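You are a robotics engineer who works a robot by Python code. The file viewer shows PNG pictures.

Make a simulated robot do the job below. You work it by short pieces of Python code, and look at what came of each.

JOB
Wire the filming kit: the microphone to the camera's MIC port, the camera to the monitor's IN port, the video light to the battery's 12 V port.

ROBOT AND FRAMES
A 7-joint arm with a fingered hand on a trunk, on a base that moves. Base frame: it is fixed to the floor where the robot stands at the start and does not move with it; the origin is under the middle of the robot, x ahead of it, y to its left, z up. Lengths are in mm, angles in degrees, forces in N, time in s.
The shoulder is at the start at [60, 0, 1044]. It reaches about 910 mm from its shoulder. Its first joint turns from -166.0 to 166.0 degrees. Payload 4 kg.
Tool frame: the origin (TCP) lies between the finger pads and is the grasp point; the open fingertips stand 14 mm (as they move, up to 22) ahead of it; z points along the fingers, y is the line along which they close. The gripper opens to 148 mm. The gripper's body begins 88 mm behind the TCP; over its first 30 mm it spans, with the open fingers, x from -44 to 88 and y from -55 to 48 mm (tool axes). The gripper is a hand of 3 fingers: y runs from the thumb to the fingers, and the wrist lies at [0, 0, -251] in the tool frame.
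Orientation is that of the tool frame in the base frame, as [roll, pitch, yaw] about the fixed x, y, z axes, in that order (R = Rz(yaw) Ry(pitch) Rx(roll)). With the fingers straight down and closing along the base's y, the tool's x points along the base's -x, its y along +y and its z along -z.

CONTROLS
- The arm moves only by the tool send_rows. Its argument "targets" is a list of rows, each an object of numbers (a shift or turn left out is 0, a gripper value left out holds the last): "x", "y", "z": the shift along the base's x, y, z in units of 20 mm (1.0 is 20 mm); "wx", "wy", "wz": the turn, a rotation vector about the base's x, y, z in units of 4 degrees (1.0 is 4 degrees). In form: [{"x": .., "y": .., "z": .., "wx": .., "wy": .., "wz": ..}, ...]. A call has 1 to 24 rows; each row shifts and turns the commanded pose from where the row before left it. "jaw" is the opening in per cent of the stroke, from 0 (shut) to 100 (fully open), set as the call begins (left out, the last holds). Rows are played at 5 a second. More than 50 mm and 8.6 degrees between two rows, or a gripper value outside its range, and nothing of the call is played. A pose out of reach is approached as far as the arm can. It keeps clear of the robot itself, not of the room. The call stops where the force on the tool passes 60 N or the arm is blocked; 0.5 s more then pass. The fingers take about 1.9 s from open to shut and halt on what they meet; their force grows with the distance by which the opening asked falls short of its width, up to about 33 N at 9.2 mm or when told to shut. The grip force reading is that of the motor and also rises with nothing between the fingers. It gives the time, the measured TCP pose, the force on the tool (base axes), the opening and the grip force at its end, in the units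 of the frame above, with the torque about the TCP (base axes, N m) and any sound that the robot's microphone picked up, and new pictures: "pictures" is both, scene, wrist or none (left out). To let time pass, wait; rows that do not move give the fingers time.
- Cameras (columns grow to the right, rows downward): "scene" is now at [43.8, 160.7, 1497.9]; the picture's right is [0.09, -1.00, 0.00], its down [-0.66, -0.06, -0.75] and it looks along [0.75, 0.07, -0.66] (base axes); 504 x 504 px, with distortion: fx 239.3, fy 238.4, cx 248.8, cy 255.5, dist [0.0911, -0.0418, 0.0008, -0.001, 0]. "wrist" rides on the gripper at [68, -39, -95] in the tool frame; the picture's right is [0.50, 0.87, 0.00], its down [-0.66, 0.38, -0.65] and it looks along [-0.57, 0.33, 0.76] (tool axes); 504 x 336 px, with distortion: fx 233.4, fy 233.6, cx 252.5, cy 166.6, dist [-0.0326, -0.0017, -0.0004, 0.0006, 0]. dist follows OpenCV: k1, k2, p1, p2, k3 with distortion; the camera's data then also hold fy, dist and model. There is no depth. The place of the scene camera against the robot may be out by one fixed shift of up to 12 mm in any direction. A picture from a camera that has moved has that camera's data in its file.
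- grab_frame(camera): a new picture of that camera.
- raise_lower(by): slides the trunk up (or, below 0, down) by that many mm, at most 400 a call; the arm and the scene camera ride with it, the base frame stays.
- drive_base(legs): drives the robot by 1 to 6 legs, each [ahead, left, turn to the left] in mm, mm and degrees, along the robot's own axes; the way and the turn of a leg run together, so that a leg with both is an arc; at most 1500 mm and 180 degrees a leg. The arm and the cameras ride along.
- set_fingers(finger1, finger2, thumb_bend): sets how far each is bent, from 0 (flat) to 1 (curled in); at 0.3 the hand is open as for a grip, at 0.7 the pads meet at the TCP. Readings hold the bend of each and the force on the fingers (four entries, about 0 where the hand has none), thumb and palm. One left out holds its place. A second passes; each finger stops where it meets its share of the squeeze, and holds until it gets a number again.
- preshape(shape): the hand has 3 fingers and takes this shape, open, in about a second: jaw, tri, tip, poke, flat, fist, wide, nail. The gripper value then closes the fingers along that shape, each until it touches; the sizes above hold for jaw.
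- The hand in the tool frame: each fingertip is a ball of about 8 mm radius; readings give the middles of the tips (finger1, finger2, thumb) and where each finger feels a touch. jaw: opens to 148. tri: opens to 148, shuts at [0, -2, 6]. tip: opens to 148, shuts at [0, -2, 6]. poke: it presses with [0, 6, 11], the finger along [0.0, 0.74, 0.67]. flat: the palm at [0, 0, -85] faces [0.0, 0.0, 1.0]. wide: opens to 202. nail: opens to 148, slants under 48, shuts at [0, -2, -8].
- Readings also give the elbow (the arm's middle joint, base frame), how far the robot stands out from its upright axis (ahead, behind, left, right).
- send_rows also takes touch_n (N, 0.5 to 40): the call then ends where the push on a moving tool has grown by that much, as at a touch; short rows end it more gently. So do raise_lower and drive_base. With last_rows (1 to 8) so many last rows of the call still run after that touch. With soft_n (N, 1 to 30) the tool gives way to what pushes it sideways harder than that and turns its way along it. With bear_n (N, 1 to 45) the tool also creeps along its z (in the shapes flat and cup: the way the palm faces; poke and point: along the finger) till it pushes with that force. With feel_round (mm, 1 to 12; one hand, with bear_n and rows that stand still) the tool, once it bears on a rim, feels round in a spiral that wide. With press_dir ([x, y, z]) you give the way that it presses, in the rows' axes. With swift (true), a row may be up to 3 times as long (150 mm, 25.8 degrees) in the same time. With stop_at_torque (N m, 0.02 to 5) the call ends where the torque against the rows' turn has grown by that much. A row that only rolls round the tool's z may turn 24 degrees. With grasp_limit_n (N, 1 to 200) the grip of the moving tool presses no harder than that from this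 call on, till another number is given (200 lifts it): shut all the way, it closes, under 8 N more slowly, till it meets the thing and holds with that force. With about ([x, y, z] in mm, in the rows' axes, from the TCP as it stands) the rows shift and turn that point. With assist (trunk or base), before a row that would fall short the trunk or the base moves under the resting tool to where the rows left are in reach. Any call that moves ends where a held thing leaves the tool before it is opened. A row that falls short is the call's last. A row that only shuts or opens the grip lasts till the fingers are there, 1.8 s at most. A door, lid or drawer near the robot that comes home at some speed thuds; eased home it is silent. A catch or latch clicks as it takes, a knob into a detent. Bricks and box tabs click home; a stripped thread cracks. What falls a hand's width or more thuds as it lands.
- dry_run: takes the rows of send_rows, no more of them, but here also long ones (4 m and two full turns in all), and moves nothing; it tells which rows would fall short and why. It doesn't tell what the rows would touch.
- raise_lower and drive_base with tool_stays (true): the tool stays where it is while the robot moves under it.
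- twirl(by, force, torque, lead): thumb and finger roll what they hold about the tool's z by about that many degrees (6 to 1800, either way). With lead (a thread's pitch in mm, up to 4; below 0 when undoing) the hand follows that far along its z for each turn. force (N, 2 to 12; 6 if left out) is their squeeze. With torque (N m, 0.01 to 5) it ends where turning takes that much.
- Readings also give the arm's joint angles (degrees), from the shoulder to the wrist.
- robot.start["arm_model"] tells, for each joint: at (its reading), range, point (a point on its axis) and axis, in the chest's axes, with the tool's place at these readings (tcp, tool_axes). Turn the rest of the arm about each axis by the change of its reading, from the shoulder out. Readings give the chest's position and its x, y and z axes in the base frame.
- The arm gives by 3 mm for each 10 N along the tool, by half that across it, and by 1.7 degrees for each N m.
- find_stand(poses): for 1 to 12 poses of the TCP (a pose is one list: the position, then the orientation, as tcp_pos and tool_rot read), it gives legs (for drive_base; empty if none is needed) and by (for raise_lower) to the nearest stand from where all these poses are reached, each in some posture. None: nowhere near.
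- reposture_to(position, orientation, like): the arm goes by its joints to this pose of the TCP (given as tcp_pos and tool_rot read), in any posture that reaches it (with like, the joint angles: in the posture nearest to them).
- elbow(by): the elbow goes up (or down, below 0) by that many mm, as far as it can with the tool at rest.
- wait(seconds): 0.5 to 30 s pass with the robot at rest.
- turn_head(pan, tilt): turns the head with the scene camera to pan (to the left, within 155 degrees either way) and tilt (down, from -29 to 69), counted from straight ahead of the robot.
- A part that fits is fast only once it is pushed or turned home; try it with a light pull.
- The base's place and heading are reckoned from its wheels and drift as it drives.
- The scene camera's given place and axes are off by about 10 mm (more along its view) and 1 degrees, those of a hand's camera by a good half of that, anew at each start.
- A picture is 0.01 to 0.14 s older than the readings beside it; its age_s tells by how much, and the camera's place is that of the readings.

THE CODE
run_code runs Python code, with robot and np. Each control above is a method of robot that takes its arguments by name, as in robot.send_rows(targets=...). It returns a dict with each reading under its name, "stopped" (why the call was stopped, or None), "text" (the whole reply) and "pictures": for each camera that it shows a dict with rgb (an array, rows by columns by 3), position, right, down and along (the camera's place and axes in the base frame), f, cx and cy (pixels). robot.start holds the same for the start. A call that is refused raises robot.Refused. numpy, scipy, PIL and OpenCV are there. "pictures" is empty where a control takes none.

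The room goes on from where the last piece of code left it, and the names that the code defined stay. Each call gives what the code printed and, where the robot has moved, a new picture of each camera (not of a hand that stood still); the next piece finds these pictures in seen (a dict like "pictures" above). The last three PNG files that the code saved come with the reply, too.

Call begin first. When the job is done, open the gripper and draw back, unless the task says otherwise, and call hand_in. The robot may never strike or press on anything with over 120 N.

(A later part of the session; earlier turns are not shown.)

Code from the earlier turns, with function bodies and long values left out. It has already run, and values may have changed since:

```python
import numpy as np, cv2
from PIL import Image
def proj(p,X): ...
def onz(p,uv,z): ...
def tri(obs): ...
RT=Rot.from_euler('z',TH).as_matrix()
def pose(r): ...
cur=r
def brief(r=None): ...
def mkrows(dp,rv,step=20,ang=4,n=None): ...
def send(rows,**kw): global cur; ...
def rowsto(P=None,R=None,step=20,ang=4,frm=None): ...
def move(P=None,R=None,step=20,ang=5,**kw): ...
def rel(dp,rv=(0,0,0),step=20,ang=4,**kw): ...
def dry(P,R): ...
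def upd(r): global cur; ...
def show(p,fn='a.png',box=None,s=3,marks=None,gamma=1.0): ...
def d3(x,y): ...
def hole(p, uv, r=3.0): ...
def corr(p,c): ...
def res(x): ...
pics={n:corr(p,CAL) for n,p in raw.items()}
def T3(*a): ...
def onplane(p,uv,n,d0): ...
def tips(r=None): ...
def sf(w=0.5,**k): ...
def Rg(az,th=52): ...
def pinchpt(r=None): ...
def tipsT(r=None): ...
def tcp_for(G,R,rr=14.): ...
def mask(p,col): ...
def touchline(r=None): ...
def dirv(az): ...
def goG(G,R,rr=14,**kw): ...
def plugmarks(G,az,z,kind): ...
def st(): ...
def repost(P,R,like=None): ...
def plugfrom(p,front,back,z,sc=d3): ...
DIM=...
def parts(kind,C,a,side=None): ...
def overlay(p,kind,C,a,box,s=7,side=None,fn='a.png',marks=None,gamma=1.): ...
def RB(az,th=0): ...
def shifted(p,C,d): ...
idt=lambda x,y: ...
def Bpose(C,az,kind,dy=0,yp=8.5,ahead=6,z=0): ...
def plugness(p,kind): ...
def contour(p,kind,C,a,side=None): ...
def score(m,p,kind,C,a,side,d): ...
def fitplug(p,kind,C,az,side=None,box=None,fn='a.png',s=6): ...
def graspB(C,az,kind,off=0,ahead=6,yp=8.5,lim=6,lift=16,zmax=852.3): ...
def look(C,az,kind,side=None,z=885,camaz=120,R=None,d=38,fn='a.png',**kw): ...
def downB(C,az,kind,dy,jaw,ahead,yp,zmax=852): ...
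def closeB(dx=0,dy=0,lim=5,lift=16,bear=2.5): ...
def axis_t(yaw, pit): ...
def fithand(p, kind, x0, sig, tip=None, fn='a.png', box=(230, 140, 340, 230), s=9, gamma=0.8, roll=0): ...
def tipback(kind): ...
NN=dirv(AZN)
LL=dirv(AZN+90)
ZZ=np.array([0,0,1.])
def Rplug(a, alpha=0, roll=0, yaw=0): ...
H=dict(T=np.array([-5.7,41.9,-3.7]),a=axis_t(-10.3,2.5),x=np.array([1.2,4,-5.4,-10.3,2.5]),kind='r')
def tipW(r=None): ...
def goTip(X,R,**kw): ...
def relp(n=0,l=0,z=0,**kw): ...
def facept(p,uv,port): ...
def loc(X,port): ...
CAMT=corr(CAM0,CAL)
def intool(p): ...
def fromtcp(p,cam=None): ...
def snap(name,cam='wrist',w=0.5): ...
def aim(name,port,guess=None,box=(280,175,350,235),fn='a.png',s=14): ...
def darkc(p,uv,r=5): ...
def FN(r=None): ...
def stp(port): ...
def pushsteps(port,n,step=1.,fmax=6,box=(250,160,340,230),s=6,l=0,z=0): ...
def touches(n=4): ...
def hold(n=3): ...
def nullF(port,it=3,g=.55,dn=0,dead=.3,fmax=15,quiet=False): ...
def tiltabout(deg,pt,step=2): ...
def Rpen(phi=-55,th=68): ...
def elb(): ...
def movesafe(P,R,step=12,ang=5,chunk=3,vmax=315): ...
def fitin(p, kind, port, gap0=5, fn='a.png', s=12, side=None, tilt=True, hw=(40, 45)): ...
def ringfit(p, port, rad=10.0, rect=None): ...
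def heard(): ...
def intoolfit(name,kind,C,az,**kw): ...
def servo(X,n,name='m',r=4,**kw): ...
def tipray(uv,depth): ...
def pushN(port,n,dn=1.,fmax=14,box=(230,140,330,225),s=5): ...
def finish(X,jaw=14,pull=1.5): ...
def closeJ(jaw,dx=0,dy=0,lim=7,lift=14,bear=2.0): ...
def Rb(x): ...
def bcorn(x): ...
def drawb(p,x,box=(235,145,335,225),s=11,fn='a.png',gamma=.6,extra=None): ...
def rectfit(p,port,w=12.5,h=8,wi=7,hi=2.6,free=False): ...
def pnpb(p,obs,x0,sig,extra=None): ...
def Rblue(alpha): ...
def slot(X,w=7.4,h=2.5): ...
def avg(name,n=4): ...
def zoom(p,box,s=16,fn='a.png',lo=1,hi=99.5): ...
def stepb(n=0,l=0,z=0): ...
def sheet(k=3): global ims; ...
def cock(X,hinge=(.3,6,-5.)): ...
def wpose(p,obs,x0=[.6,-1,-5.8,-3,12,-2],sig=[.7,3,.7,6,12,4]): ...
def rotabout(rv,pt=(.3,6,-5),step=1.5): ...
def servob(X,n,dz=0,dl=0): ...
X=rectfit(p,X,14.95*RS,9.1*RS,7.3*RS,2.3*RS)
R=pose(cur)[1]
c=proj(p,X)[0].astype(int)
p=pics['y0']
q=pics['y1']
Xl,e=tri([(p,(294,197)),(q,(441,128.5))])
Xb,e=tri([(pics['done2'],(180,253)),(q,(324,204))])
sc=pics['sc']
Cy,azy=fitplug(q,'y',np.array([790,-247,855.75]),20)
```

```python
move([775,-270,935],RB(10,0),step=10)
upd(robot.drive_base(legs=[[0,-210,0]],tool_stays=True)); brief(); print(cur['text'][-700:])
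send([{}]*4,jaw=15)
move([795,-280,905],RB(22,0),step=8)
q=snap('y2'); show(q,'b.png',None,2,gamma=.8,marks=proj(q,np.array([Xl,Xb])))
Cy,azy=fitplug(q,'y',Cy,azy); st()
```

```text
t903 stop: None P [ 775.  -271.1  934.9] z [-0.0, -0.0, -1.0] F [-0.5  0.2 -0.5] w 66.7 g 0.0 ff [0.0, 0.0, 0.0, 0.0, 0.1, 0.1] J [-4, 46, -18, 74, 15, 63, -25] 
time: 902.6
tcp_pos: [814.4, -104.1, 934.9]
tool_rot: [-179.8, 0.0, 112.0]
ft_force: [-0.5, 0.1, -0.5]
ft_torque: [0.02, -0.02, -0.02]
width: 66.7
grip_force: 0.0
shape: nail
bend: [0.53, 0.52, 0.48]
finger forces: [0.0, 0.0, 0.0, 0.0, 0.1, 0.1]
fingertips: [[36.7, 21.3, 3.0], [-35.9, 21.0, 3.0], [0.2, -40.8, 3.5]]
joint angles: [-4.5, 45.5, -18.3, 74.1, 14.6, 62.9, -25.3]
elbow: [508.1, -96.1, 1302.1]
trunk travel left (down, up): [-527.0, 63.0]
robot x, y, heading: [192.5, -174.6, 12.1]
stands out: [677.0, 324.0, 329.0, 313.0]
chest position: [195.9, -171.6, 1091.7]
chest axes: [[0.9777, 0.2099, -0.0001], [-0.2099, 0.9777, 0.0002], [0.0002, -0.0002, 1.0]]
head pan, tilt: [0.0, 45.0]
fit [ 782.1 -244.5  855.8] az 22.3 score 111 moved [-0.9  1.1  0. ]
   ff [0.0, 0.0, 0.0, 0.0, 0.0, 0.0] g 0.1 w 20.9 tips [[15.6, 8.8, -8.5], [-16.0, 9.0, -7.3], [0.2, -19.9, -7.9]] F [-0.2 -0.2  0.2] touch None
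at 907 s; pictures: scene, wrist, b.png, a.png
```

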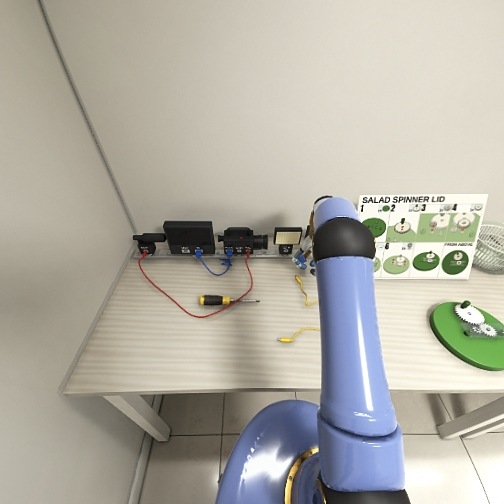

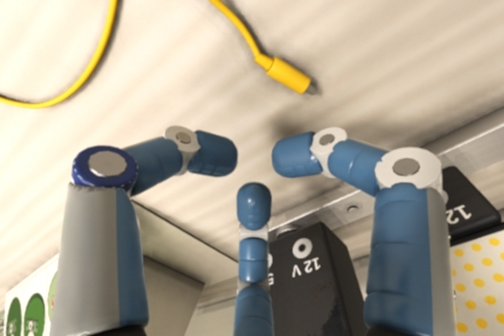

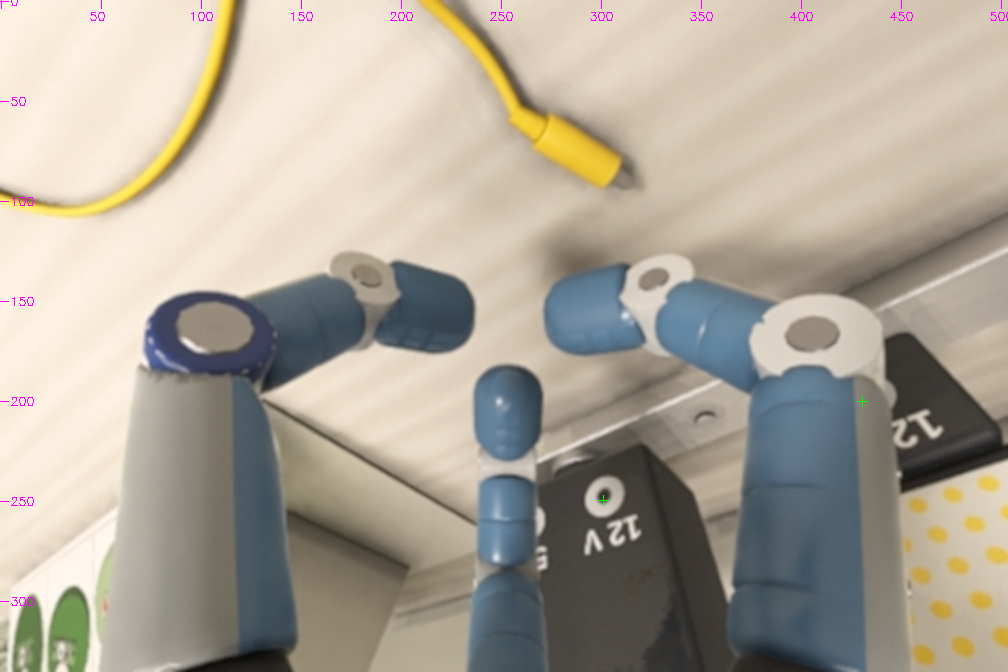

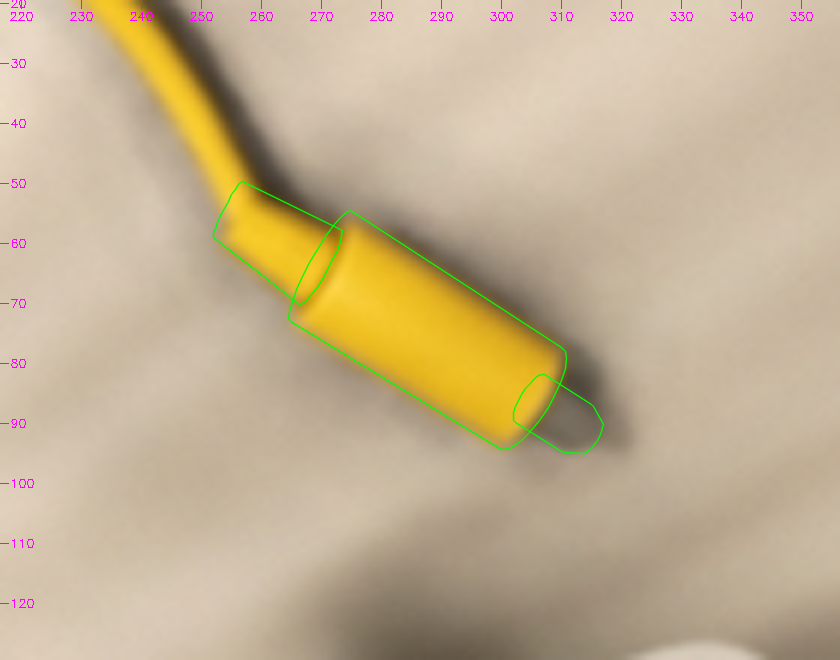

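```python
ok=downB(Cy,azy,'y',18,16,6.5,6.5); print(ok)
if ok:
    ab=(RT@pose(cur)[1]@np.array([0,6.5,0])).tolist(); send(mkrows([0,0,0],[0,0,-6],ang=3),about=ab)
    snap('g1')
_=intoolfit('g1','y',Cy,azy,fn='b.png')
```

```text
STOPPED stopped in row 12: the force on the tool changed by as much as was asked; the commanded pose now lies on the row's line, as far along as the tool got
t912 stop: stopped in row 12: the force on the tool changed by as much as was asked; the commanded pose now lies on the row's line, as far along as the tool got P [ 771.3 -252.   850.8] z [0.0, 0.0, -1.0] F [-0.4 -0.5  0.9] w 23.3 g 0.0 ff [0.0, 0.1, 0.0, 0.0, 0.9, 0.1] J [-1, 51, -10, 79, 10, 51, -51] 
   ff [0.0, 0.1, 0.0, 0.0, 0.9, 0.1] g 0.0 w 23.3 tips [[17.2, 10.6, -8.1], [-17.3, 9.6, -8.2], [-0.5, -19.6, -8.5]] F [-0.4 -0.5  0.9] touch [None, None, [0.2, -19.6, 0.0]]
t914 stop: None P [ 770.8 -250.3  849.7] z [0.0, -0.0, -1.0] F [-0.3  0.4 -0.3] w 22.7 g 0.1 ff [0.0, 0.0, 0.0, 0.0, 0.0, 0.0] J [-4, 51, -14, 79, 14, 51, -35] 
True
fit [ 784.1 -243.4  855.8] az 19.4 score 80 moved [1.9 1.1 0. ]
rear in tool [ 1.4  1.6 -4. ] yaw 3.0
at 916 s; pictures: scene, wrist, a.png, b.png
```

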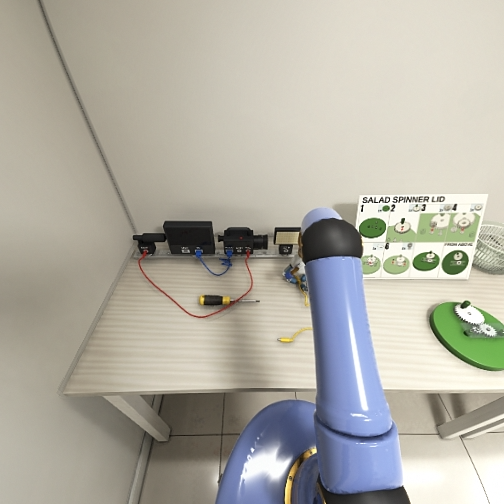

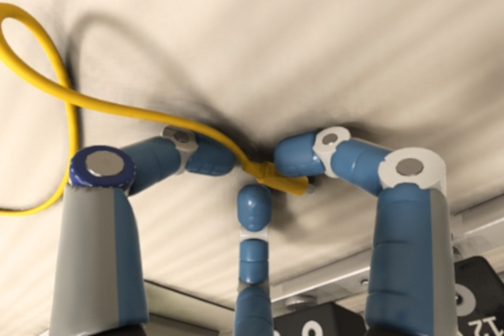

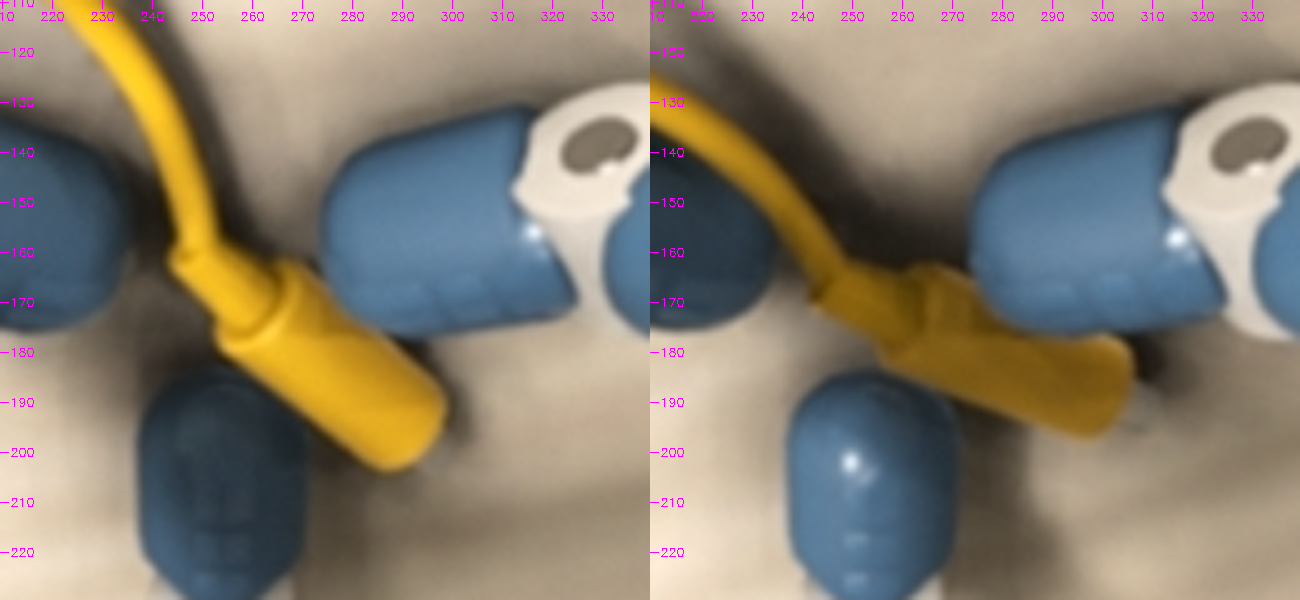

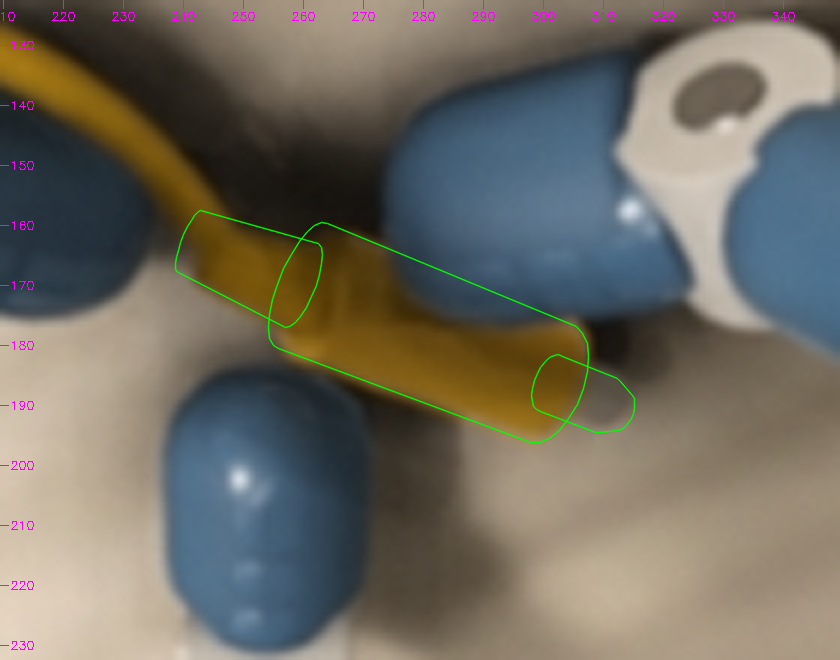

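```python
DIM['y'].update(L=24.6,bl=10)
closeJ(3,dx=1.0,dy=3,lim=5.5,lift=16,bear=2.5)
p=snap('h3',w=0); x,T,a=fithand(p,'y',[0.5,2,-5.7,-3,1],[1,3,.7,15,4],fn='b.png')
```

```text
t920 stop: None P [ 774.  -247.7  848. ] z [0.0, -0.0, -1.0] F [-0.3 -0.   1.5] w 6.8 g 5.9 ff [1.7, 1.0, 0.0, 0.0, 1.2, 0.1] J [-5, 52, -15, 78, 15, 52, -30] 
   ff [1.7, 1.0, 0.0, 0.0, 1.2, 0.1] g 5.9 w 6.8 tips [[8.5, 5.0, -9.7], [-8.2, 4.4, -10.3], [-0.1, -10.2, -9.3]] F [-0.3 -0.   1.5] touch [[6.7, 5.0, -3.9], [-2.3, 4.2, -10.3], [0.1, -9.8, -1.9]]
   ff [0.3, 0.8, 0.0, 0.1, 0.1, 0.0] g 2.8 w 5.9 tips [[8.5, 5.0, -9.7], [-8.2, 3.5, -9.1], [-0.1, -10.2, -9.3]] F [ 0.3 -0.6 -0.6] touch [[4.0, 4.5, -9.6], [-2.6, 6.0, -8.5], None]
   ff [0.4, 0.8, 0.0, 0.0, 0.0, 0.0] g 3.1 w 5.9 tips [[8.5, 5.0, -9.7], [-8.2, 3.5, -9.1], [-0.1, -10.2, -9.3]] F [-0.2  0.1 -0.4] touch [None, [-2.9, 6.1, -8.1], None]
in hand [-0.1  5.1 -6.1  3.   0.1] tip [ 1.6 38.7 -6. ] [[315.9 197.2]]
at 922 s; pictures: scene, wrist, a.png, b.png
```

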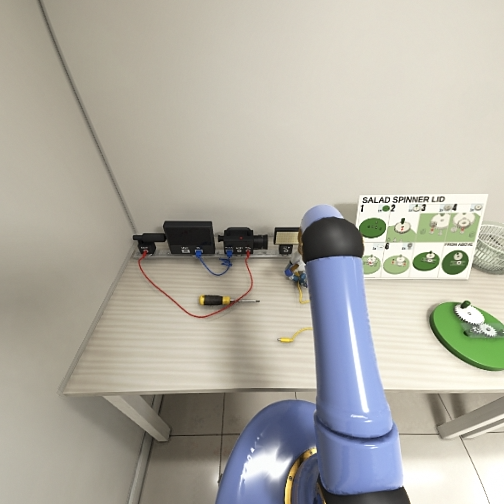

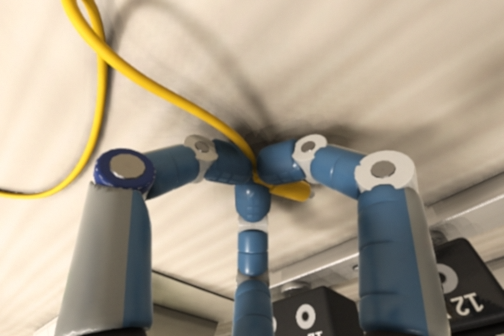

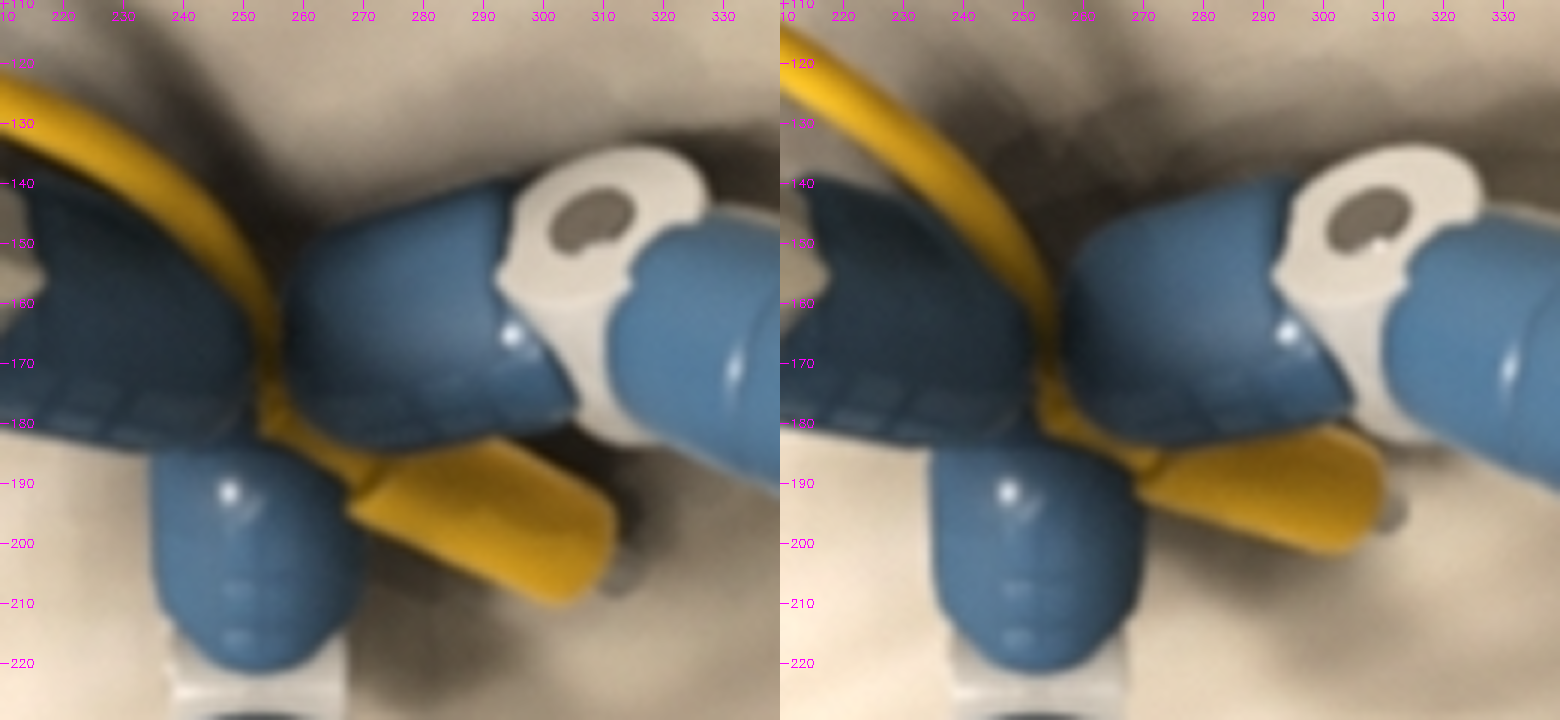

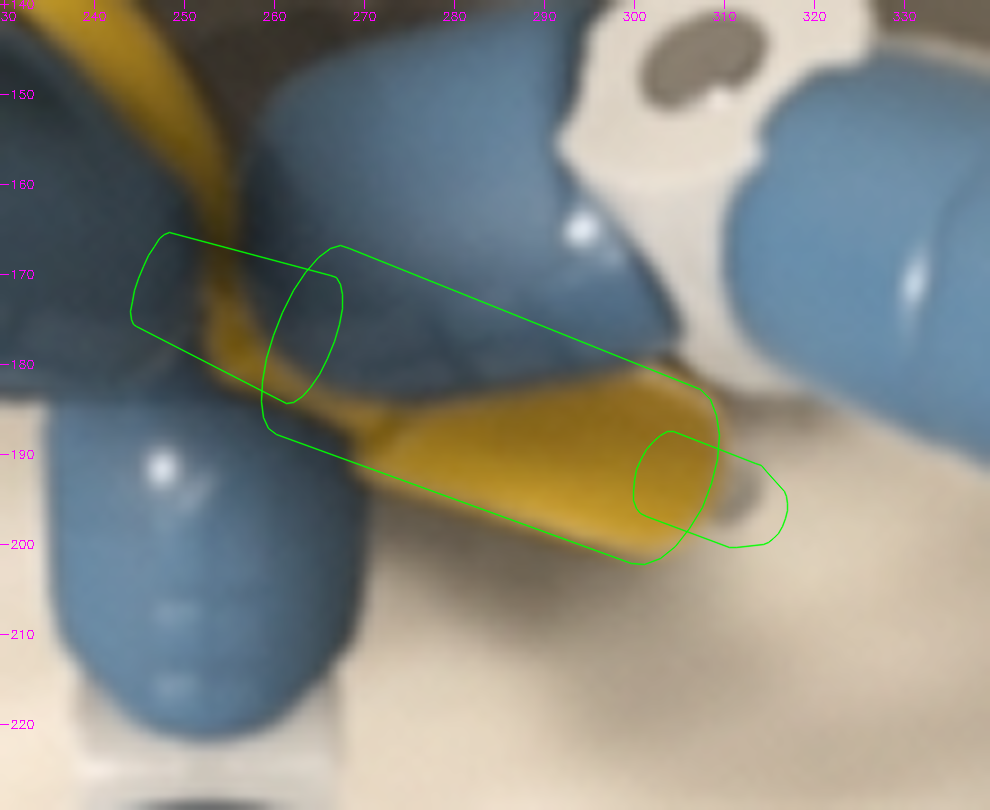

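```python
send([{}]*5,jaw=0,grasp_limit_n=6); st()
p=avg('h4'); i1=zoom(p,(235,150,330,220),8,lo=.5,hi=99.9,fn=None)
upd(robot.wait(seconds=1.5)); st()
p=avg('h4'); i2=zoom(p,(235,150,330,220),8,lo=.5,hi=99.9,fn=None); Image.fromarray(np.hstack([i1,i2])).save('a.png')
x,T,a=fithand(p,'y',[0,10,-7,0,10],[1,3,1.5,15,15],fn='b.png')
```

```text
ff [0.3, 0.9, 0.0, 0.0, 0.0, 0.0] g 3.3 w 5.9 tips [[8.5, 5.0, -9.7], [-8.2, 3.5, -9.1], [-0.1, -10.2, -9.3]] F [-0.2  0.1 -0.2] touch [None, [-3.1, 6.2, -7.8], None]
   ff [0.3, 1.0, 0.0, 0.0, 0.0, 0.1] g 3.5 w 5.9 tips [[8.5, 5.0, -9.7], [-8.2, 3.5, -9.1], [-0.1, -10.2, -9.3]] F [ 0.  -0.2 -0.3] touch [None, [-3.3, 5.9, -8.5], None]
in hand [-0.   9.2 -6.6 -6.9 13.4] tip [-3.9 41.6  1.2] [[311.3 195.1]]
at 925 s; pictures: scene, wrist, a.png, b.png
```

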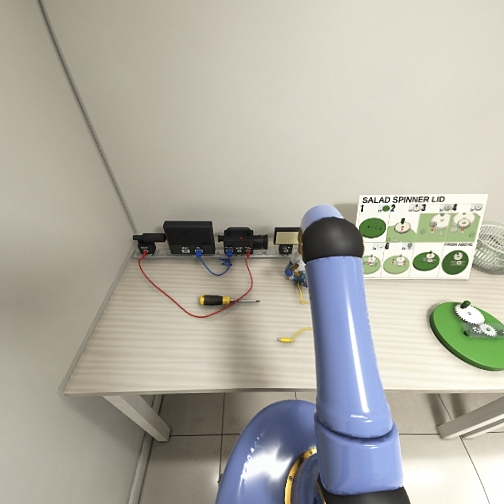

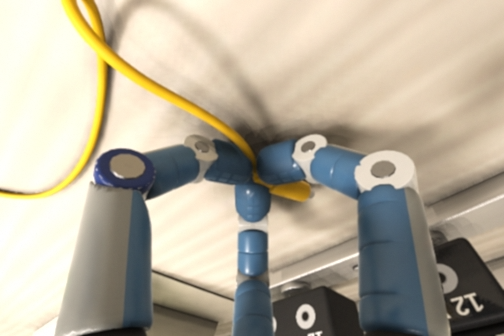

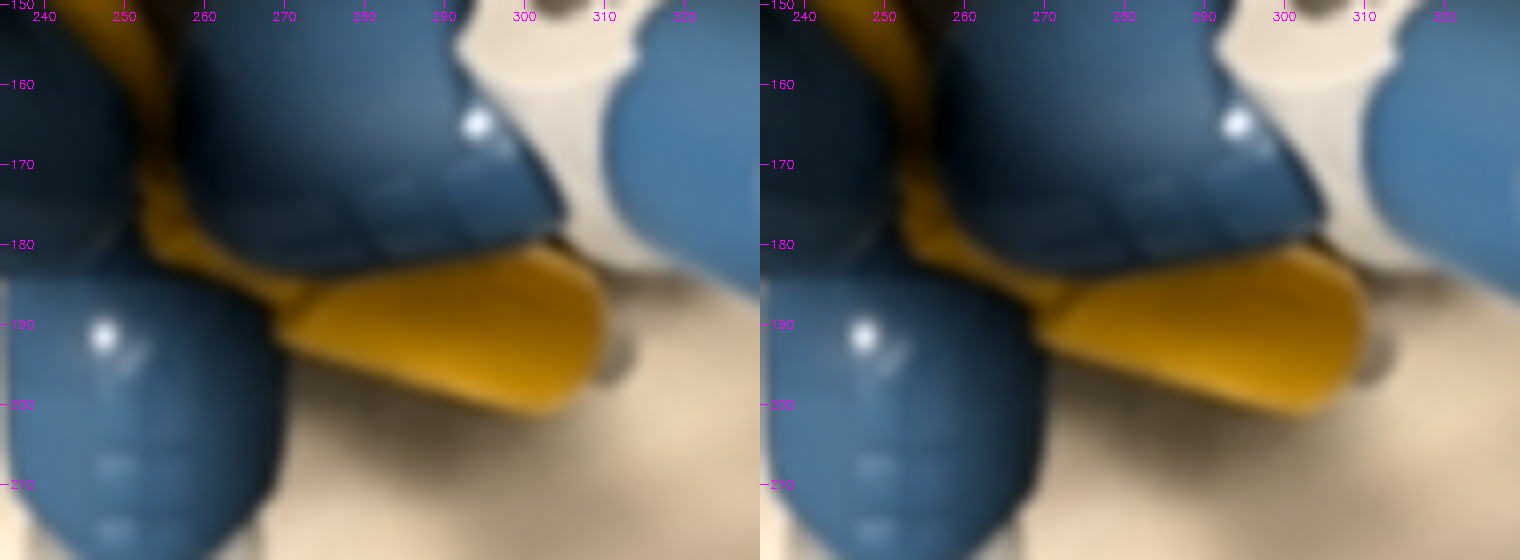

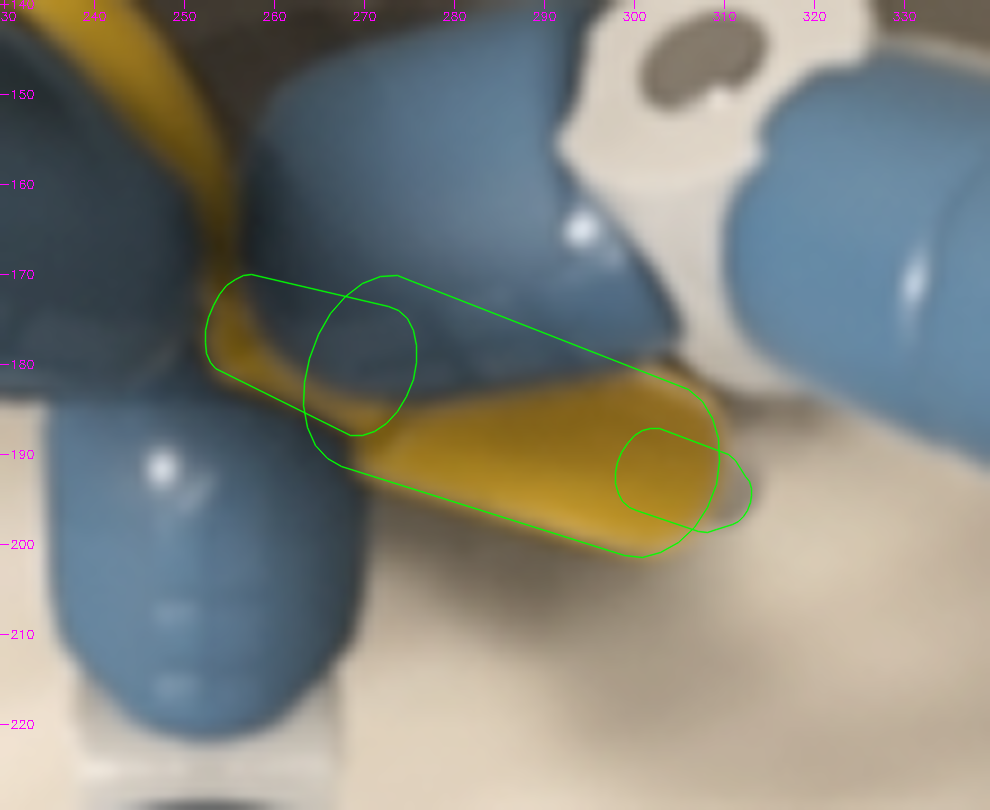

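```python
send([{}]*6,jaw=0,grasp_limit_n=10); st()
upd(robot.wait(seconds=1)); st()
p=avg('h4'); zoom(p,(235,150,330,220),12,lo=.5,hi=99.9)
x,T,a=fithand(p,'y',[0,12,-7,-5,18],[1,1.5,1.5,15,15],fn='b.png')
```

```text
ff [0.6, 1.6, 0.0, 0.0, 0.0, 0.0] g 4.6 w 5.2 tips [[8.3, 4.9, -8.9], [-8.2, 3.5, -9.1], [-0.1, -10.2, -9.3]] F [ 0.1 -0.2 -0.1] touch [[3.9, 5.3, -8.1], [-2.5, 5.6, -7.0], None]
   ff [0.7, 1.5, 0.1, 0.0, 0.1, 0.0] g 4.4 w 5.2 tips [[8.3, 4.9, -8.9], [-8.2, 3.5, -9.1], [-0.1, -10.2, -9.3]] F [ 0.1  0.  -0. ] touch [[3.8, 4.8, -7.7], [-2.9, 4.9, -8.2], None]
in hand [-0.3  9.9 -6.1 -6.9 15. ] tip [-4.2 42.1  2.6] [[311.3 193.8]]
at 927 s; pictures: scene, wrist, a.png, b.png
```

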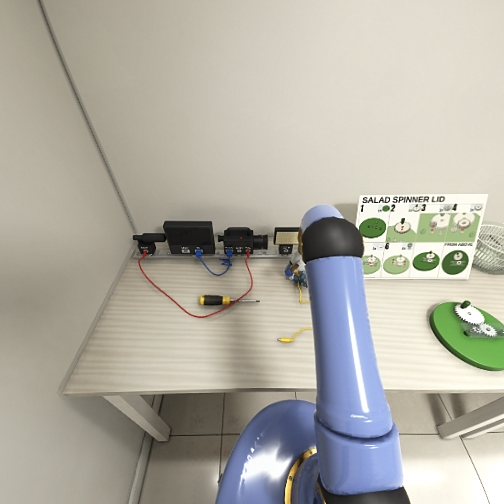

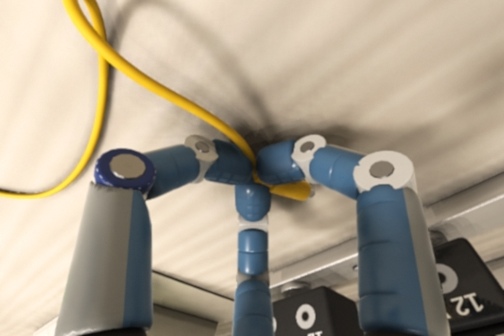

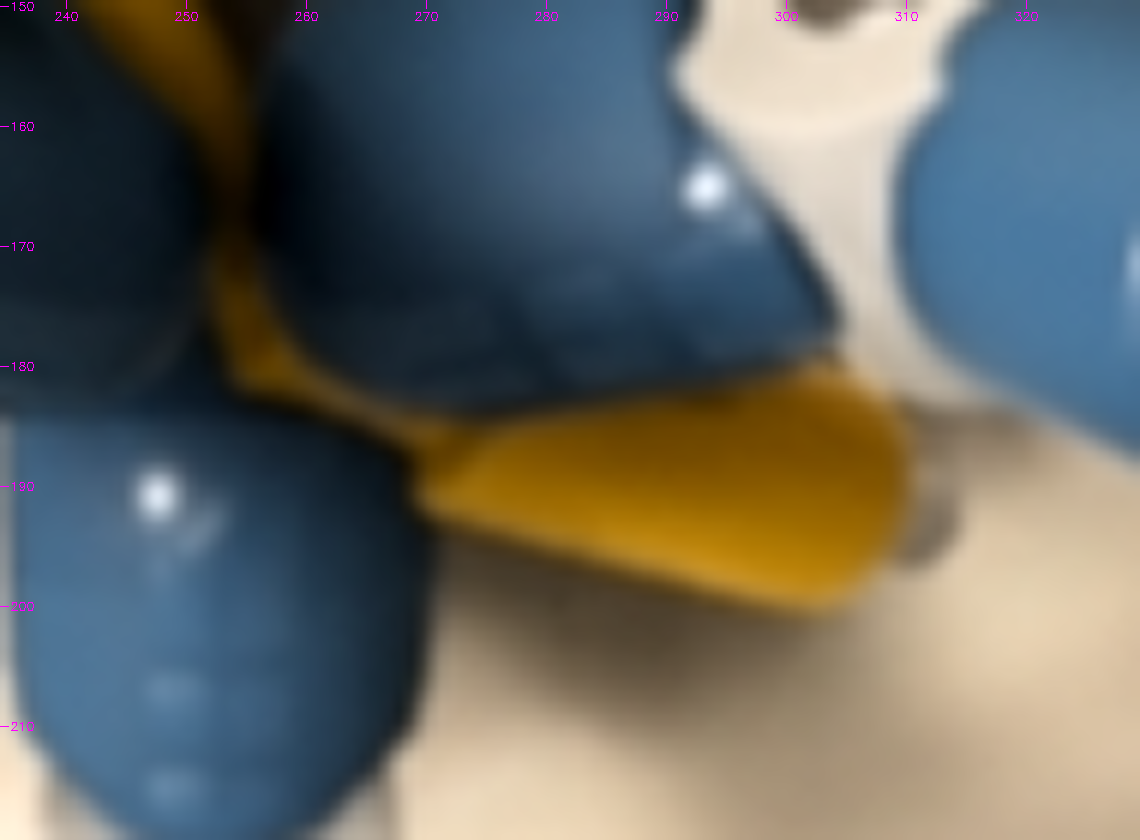

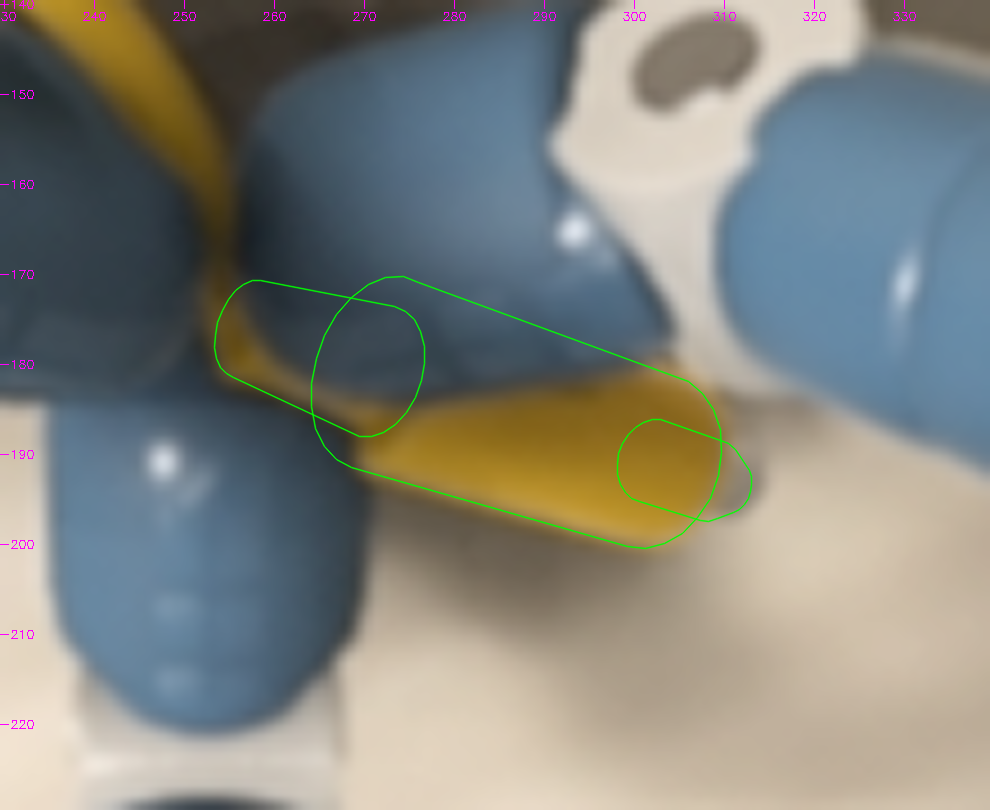

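```python
a=axis_t(-7,16); T=tipray((312,193.2),np.linalg.norm(np.array([-4.3,43,3.3])-np.array(CAMT['position']))); print(T)
H.update(T=T,a=a,x=np.array([-.4,11,-6,-7,16]),kind='y')
port=Xl-NN*1.5
R=Rplug(a,0,0)
rel([0,0,25],step=5)
goTip(port-NN*14,R,step=5,ang=3,touch_n=2.5); hold(3); brief(); st()
p=avg('l1',2); X=ringfit(p,port,9.7); uv=darkc(p,proj(p,X)[0],5); print(uv,facept(p,uv,port),loc(tipW(),X))
show(p,'a.png',(255,160,350,230),12,marks=np.vstack([uv,proj(p,tipW())]),gamma=.7)
```

```text
[-4.2 42.9  3.5]
t932 stop: None P [ 833.5 -209.5  889.8] z [0.28, 0.01, -0.96] F [ 0.   0.  -0.3] w 4.7 g 4.9 ff [0.8, 1.9, 0.1, 0.0, 0.0, 0.1] J [-9, 47, -15, 81, 18, 38, -21] 
   ff [0.8, 1.9, 0.1, 0.0, 0.0, 0.1] g 4.9 w 4.7 tips [[9.7, 4.6, -8.9], [-8.2, 3.5, -9.1], [-0.1, -10.2, -9.3]] F [ 0.   0.  -0.3] touch [[4.4, 5.3, -7.3], [-3.4, 5.3, -8.2], None]
ring [ 892.2 -206.7  898.8] r 8.68 q 0.23
[328.2 196.4] [ 892.2 -206.1  898.1] [-16.5  -0.5  -0.2]
at 932 s; pictures: scene, wrist, a.png
```

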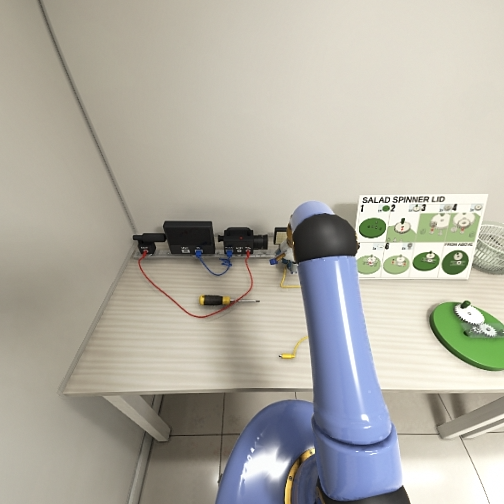

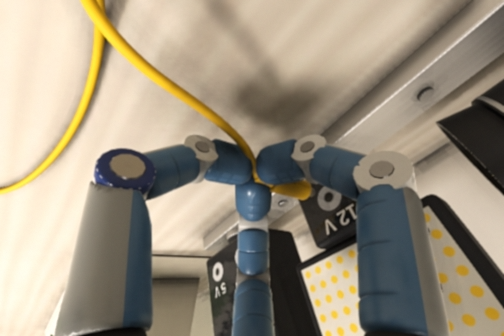

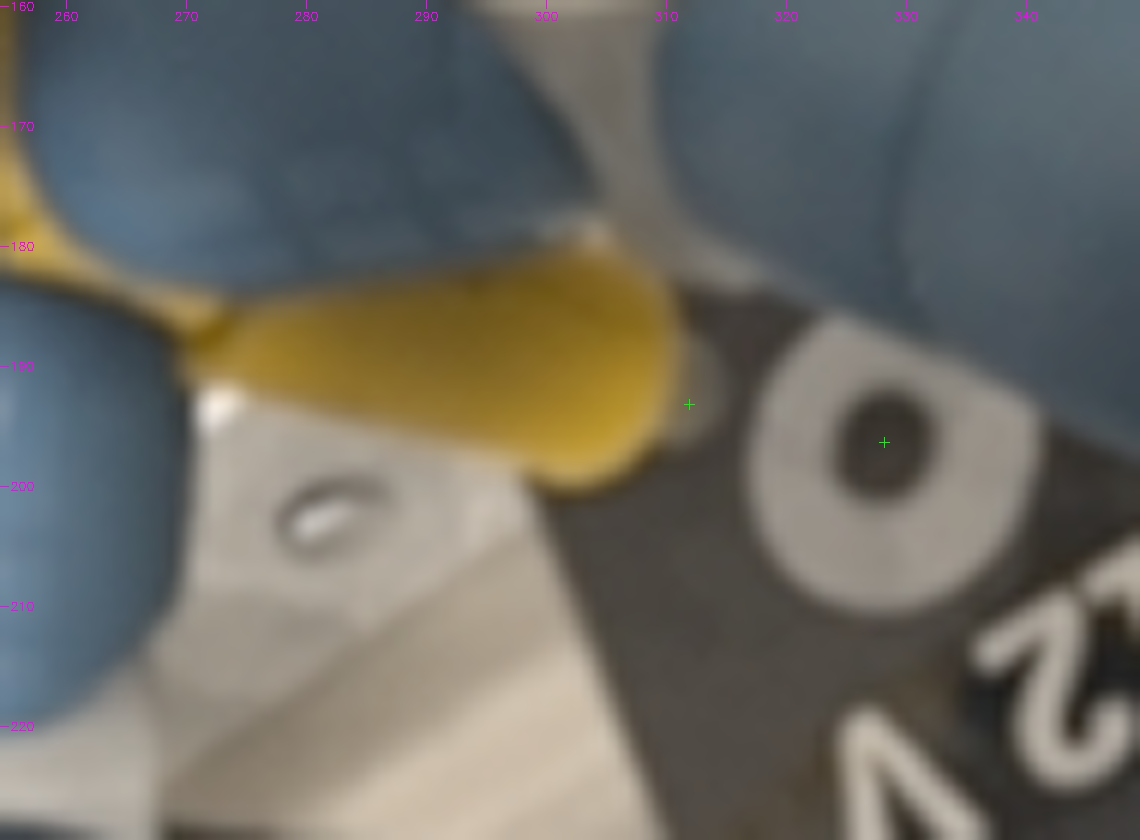

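```python
depy=np.linalg.norm(H['T']-np.array(CAMT['position'])); H['T']=tipray((311.3,191.8),depy)
X=facept(p,uv,port); ims=[]
def servor(X,n,rad=9.0,box=(285,165,345,220),full=False):
    d=loc(tipW(),X); send(mkrows(NN*(n-d[0])-LL*d[1]-ZZ*d[2],[0,0,0],step=2)+[{}]*4)
    p=snap('vb',w=0); X2=facept(p,darkc(p,proj(p,X)[0],5.5),X) if full else ringfit(p,X,rad)
    print('tip rel',loc(tipW(),X2),'F',FN(),cur['finger forces'],'Tq',np.round(RT.T@np.array(cur['ft_torque'])*1000))
    ims.append(show(p,None,box,7,marks=np.vstack([proj(p,X2),proj(p,tipW())]),gamma=.7)); return X2
X=servor(X,-8,full=True)
for n in [-4.5,-2]:
    if FN()[0]<-1: break
    X=servor(X,n)
sheet(3); st()
```

```text
tip rel [-5.5 -1.7 -0.7] F [ 0.  -0.1 -0.1] [0.9, 2.0, 0.0, 0.1, 0.0, 0.0] Tq [-25.  26. -20.]
ring [ 892.3 -207.4  899.9] r 8.53 q 0.19
tip rel [-5.2  0.9 -0.7] F [ 0.5  0.3 -0.2] [0.8, 2.0, 0.0, 0.0, 0.0, 0.0] Tq [-29.   6.  10.]
ring [ 892.2 -206.1  900.3] r 8.08 q 0.17
tip rel [-3.7  0.3 -0.2] F [ 0.1 -0.1 -0.2] [0.8, 2.0, 0.1, 0.1, 0.0, 0.1] Tq [26. 25. 30.]
   ff [0.8, 2.0, 0.1, 0.1, 0.0, 0.1] g 5.0 w 4.7 tips [[9.7, 4.6, -8.9], [-8.2, 3.5, -9.1], [-0.1, -10.2, -9.3]] F [ 0.1 -0.1 -0.2] touch [[4.1, 5.5, -8.1], [-2.4, 5.5, -8.0], None]
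at 937 s; pictures: scene, wrist, a.png
```

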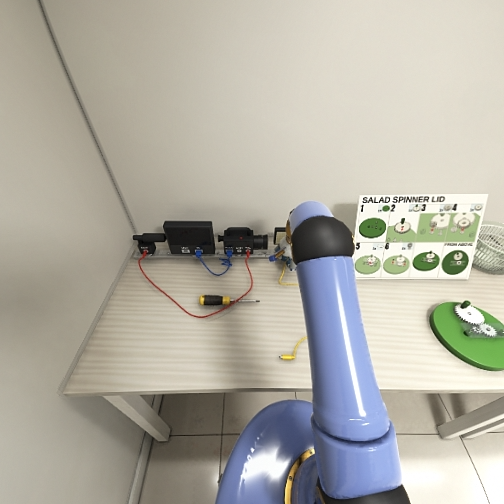

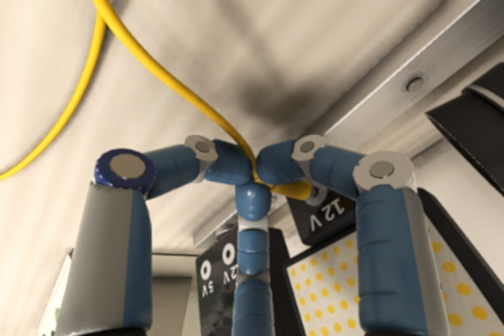

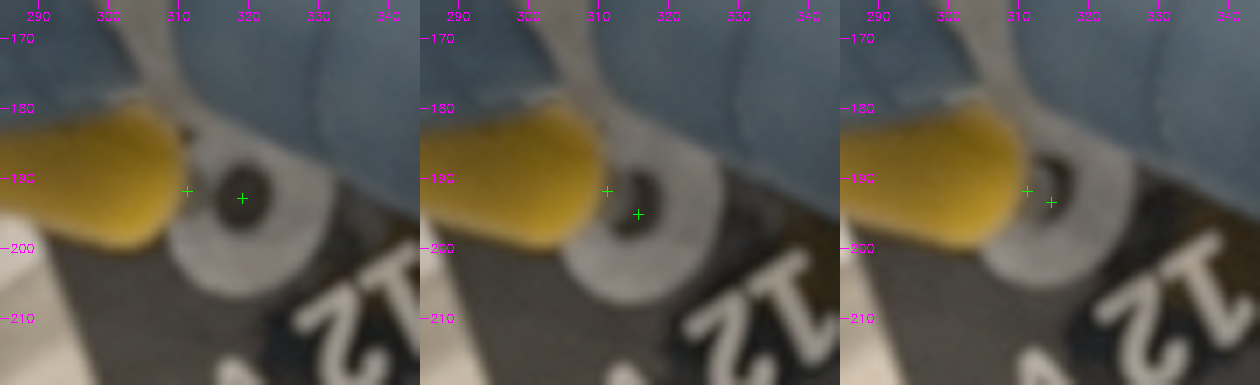

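```python
def stepb(n=0,l=0,z=0,box=(272,165,338,220)):
    send(mkrows(NN*n+LL*l+ZZ*z,[0,0,0],step=1.5)+[{}]*3); print(np.round((n,l,z),2),'F',FN(),'Tq',np.round(RT.T@np.array(cur['ft_torque'])*1000),cur['finger forces'],cur['width'],heard())
    ims.append(show(snap('t',w=0),None,box,7,gamma=.7))
ims=[]
stepb(2,0,-.2)
for i in range(5):
    if FN()[0]<-3: break
    stepb(1.3)
sheet(3); st()
```

```text
[ 2.   0.  -0.2] F [ 0.   0.  -0.2] Tq [  8. -12.  20.] [0.8, 1.9, 0.1, 0.1, 0.0, 0.1] 4.7 []
[1.3 0.  0. ] F [0.3 0.1 0.2] Tq [ 13. -34.  10.] [0.8, 2.0, 0.1, 0.0, 0.1, 0.1] 4.7 []
[1.3 0.  0. ] F [-1.7  0.4  0.2] Tq [-15.  24.  20.] [1.4, 3.0, 0.1, 0.0, 0.3, 0.1] 2.5 []
[1.3 0.  0. ] F [-2.3  0.  -0.2] Tq [ -4. -20. -50.] [2.9, 6.0, 0.0, 0.1, 1.1, 0.0] 1.2 []
[1.3 0.  0. ] F [-3.8 -0.2 -0.4] Tq [  8. -12. -30.] [2.8, 6.6, 0.0, 0.0, 2.4, 0.0] 1.0 []
   ff [2.8, 6.6, 0.0, 0.0, 2.4, 0.0] g 10.5 w 1.0 tips [[7.5, 3.1, -9.0], [-6.8, 2.2, -8.8], [0.5, -7.2, -7.6]] F [-3.8 -0.3 -0.4] touch [[3.9, 3.9, -8.2], [-3.0, 2.9, -8.0], [0.0, -1.2, -7.7]]
at 943 s; pictures: scene, wrist, a.png
```

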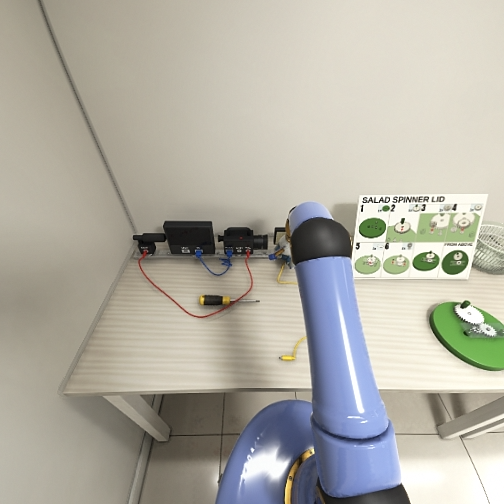

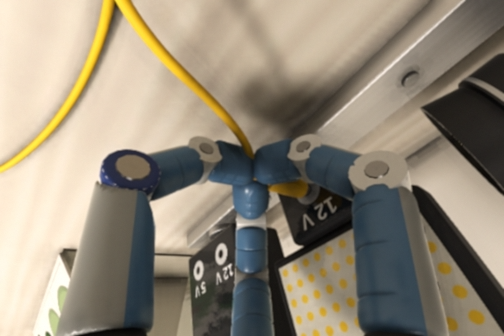

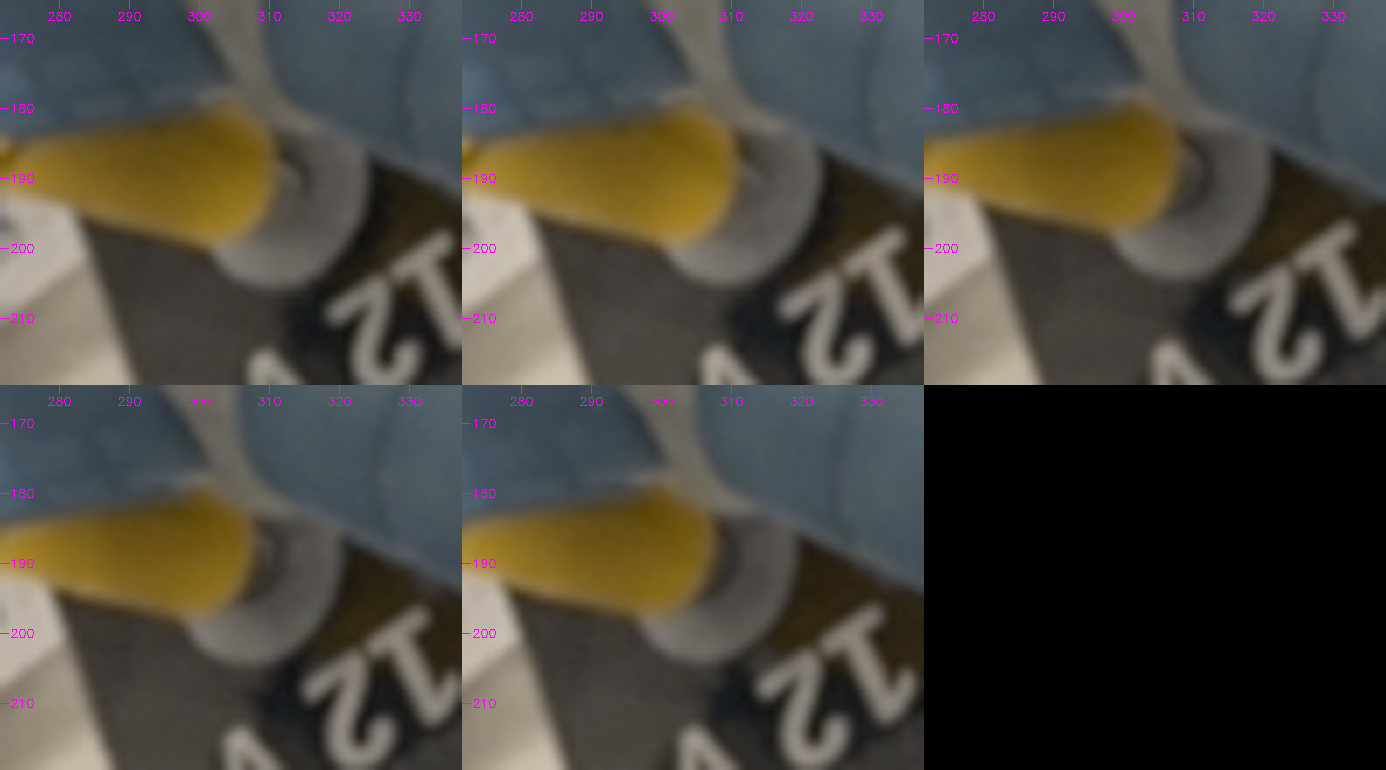

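```python
def pushgo(n,fmax,dn=1.3,z0=0):
    for i in range(n):
        f=FN(); stepb(dn,np.clip(.45*f[1],-.6,.6)*(abs(f[1])>.3),np.clip(.45*(f[2]-z0),-.6,.6)*(abs(f[2]-z0)>.3))
        if heard() or FN()[0]<-fmax: break
    sheet(3); st()
pushgo(6,11)
```

```text
[ 1.3 -0.  -0.2] F [-5.5 -0.1  0.3] Tq [ 19. -55. -20.] [2.6, 6.8, 0.1, 0.0, 2.9, 0.0] 1.0 []
[ 1.3 -0.   0.2] F [-6.8 -0.5  0.1] Tq [ 33. -38.   0.] [2.4, 6.9, 0.0, 0.1, 3.6, 0.0] 1.1 []
[ 1.3 -0.2  0. ] F [-8.  -0.3 -0.5] Tq [-20. -47.  30.] [2.4, 6.9, 0.0, 0.1, 4.3, 0.0] 1.2 []
[ 1.3 -0.2 -0.2] F [-9.  -0.7 -0.1] Tq [ -5. -71. -10.] [2.1, 7.2, 0.1, 0.0, 5.2, 0.1] 1.3 []
[ 1.3 -0.3 -0. ] F [-10.   -0.9  -0.8] Tq [-15. -68. -20.] [2.1, 7.2, 0.0, 0.1, 6.0, 0.1] 1.5 []
[ 1.3 -0.4 -0.3] F [-8.  -0.4 -0.4] Tq [  9. -53.   0.] [2.1, 6.7, 0.0, 0.0, 4.7, 0.0] 1.5 ['heard: snap']
   ff [2.1, 6.7, 0.0, 0.0, 4.7, 0.0] g 9.5 w 1.5 tips [[7.7, 2.9, -7.4], [-7.1, 1.9, -9.6], [0.6, -9.2, -9.1]] F [-8.  -0.6 -0.4] touch [[2.4, 3.1, -8.3], [-3.2, 2.4, -9.5], [-0.2, -2.3, -7.3]]
at 948 s; pictures: scene, wrist, a.png
```

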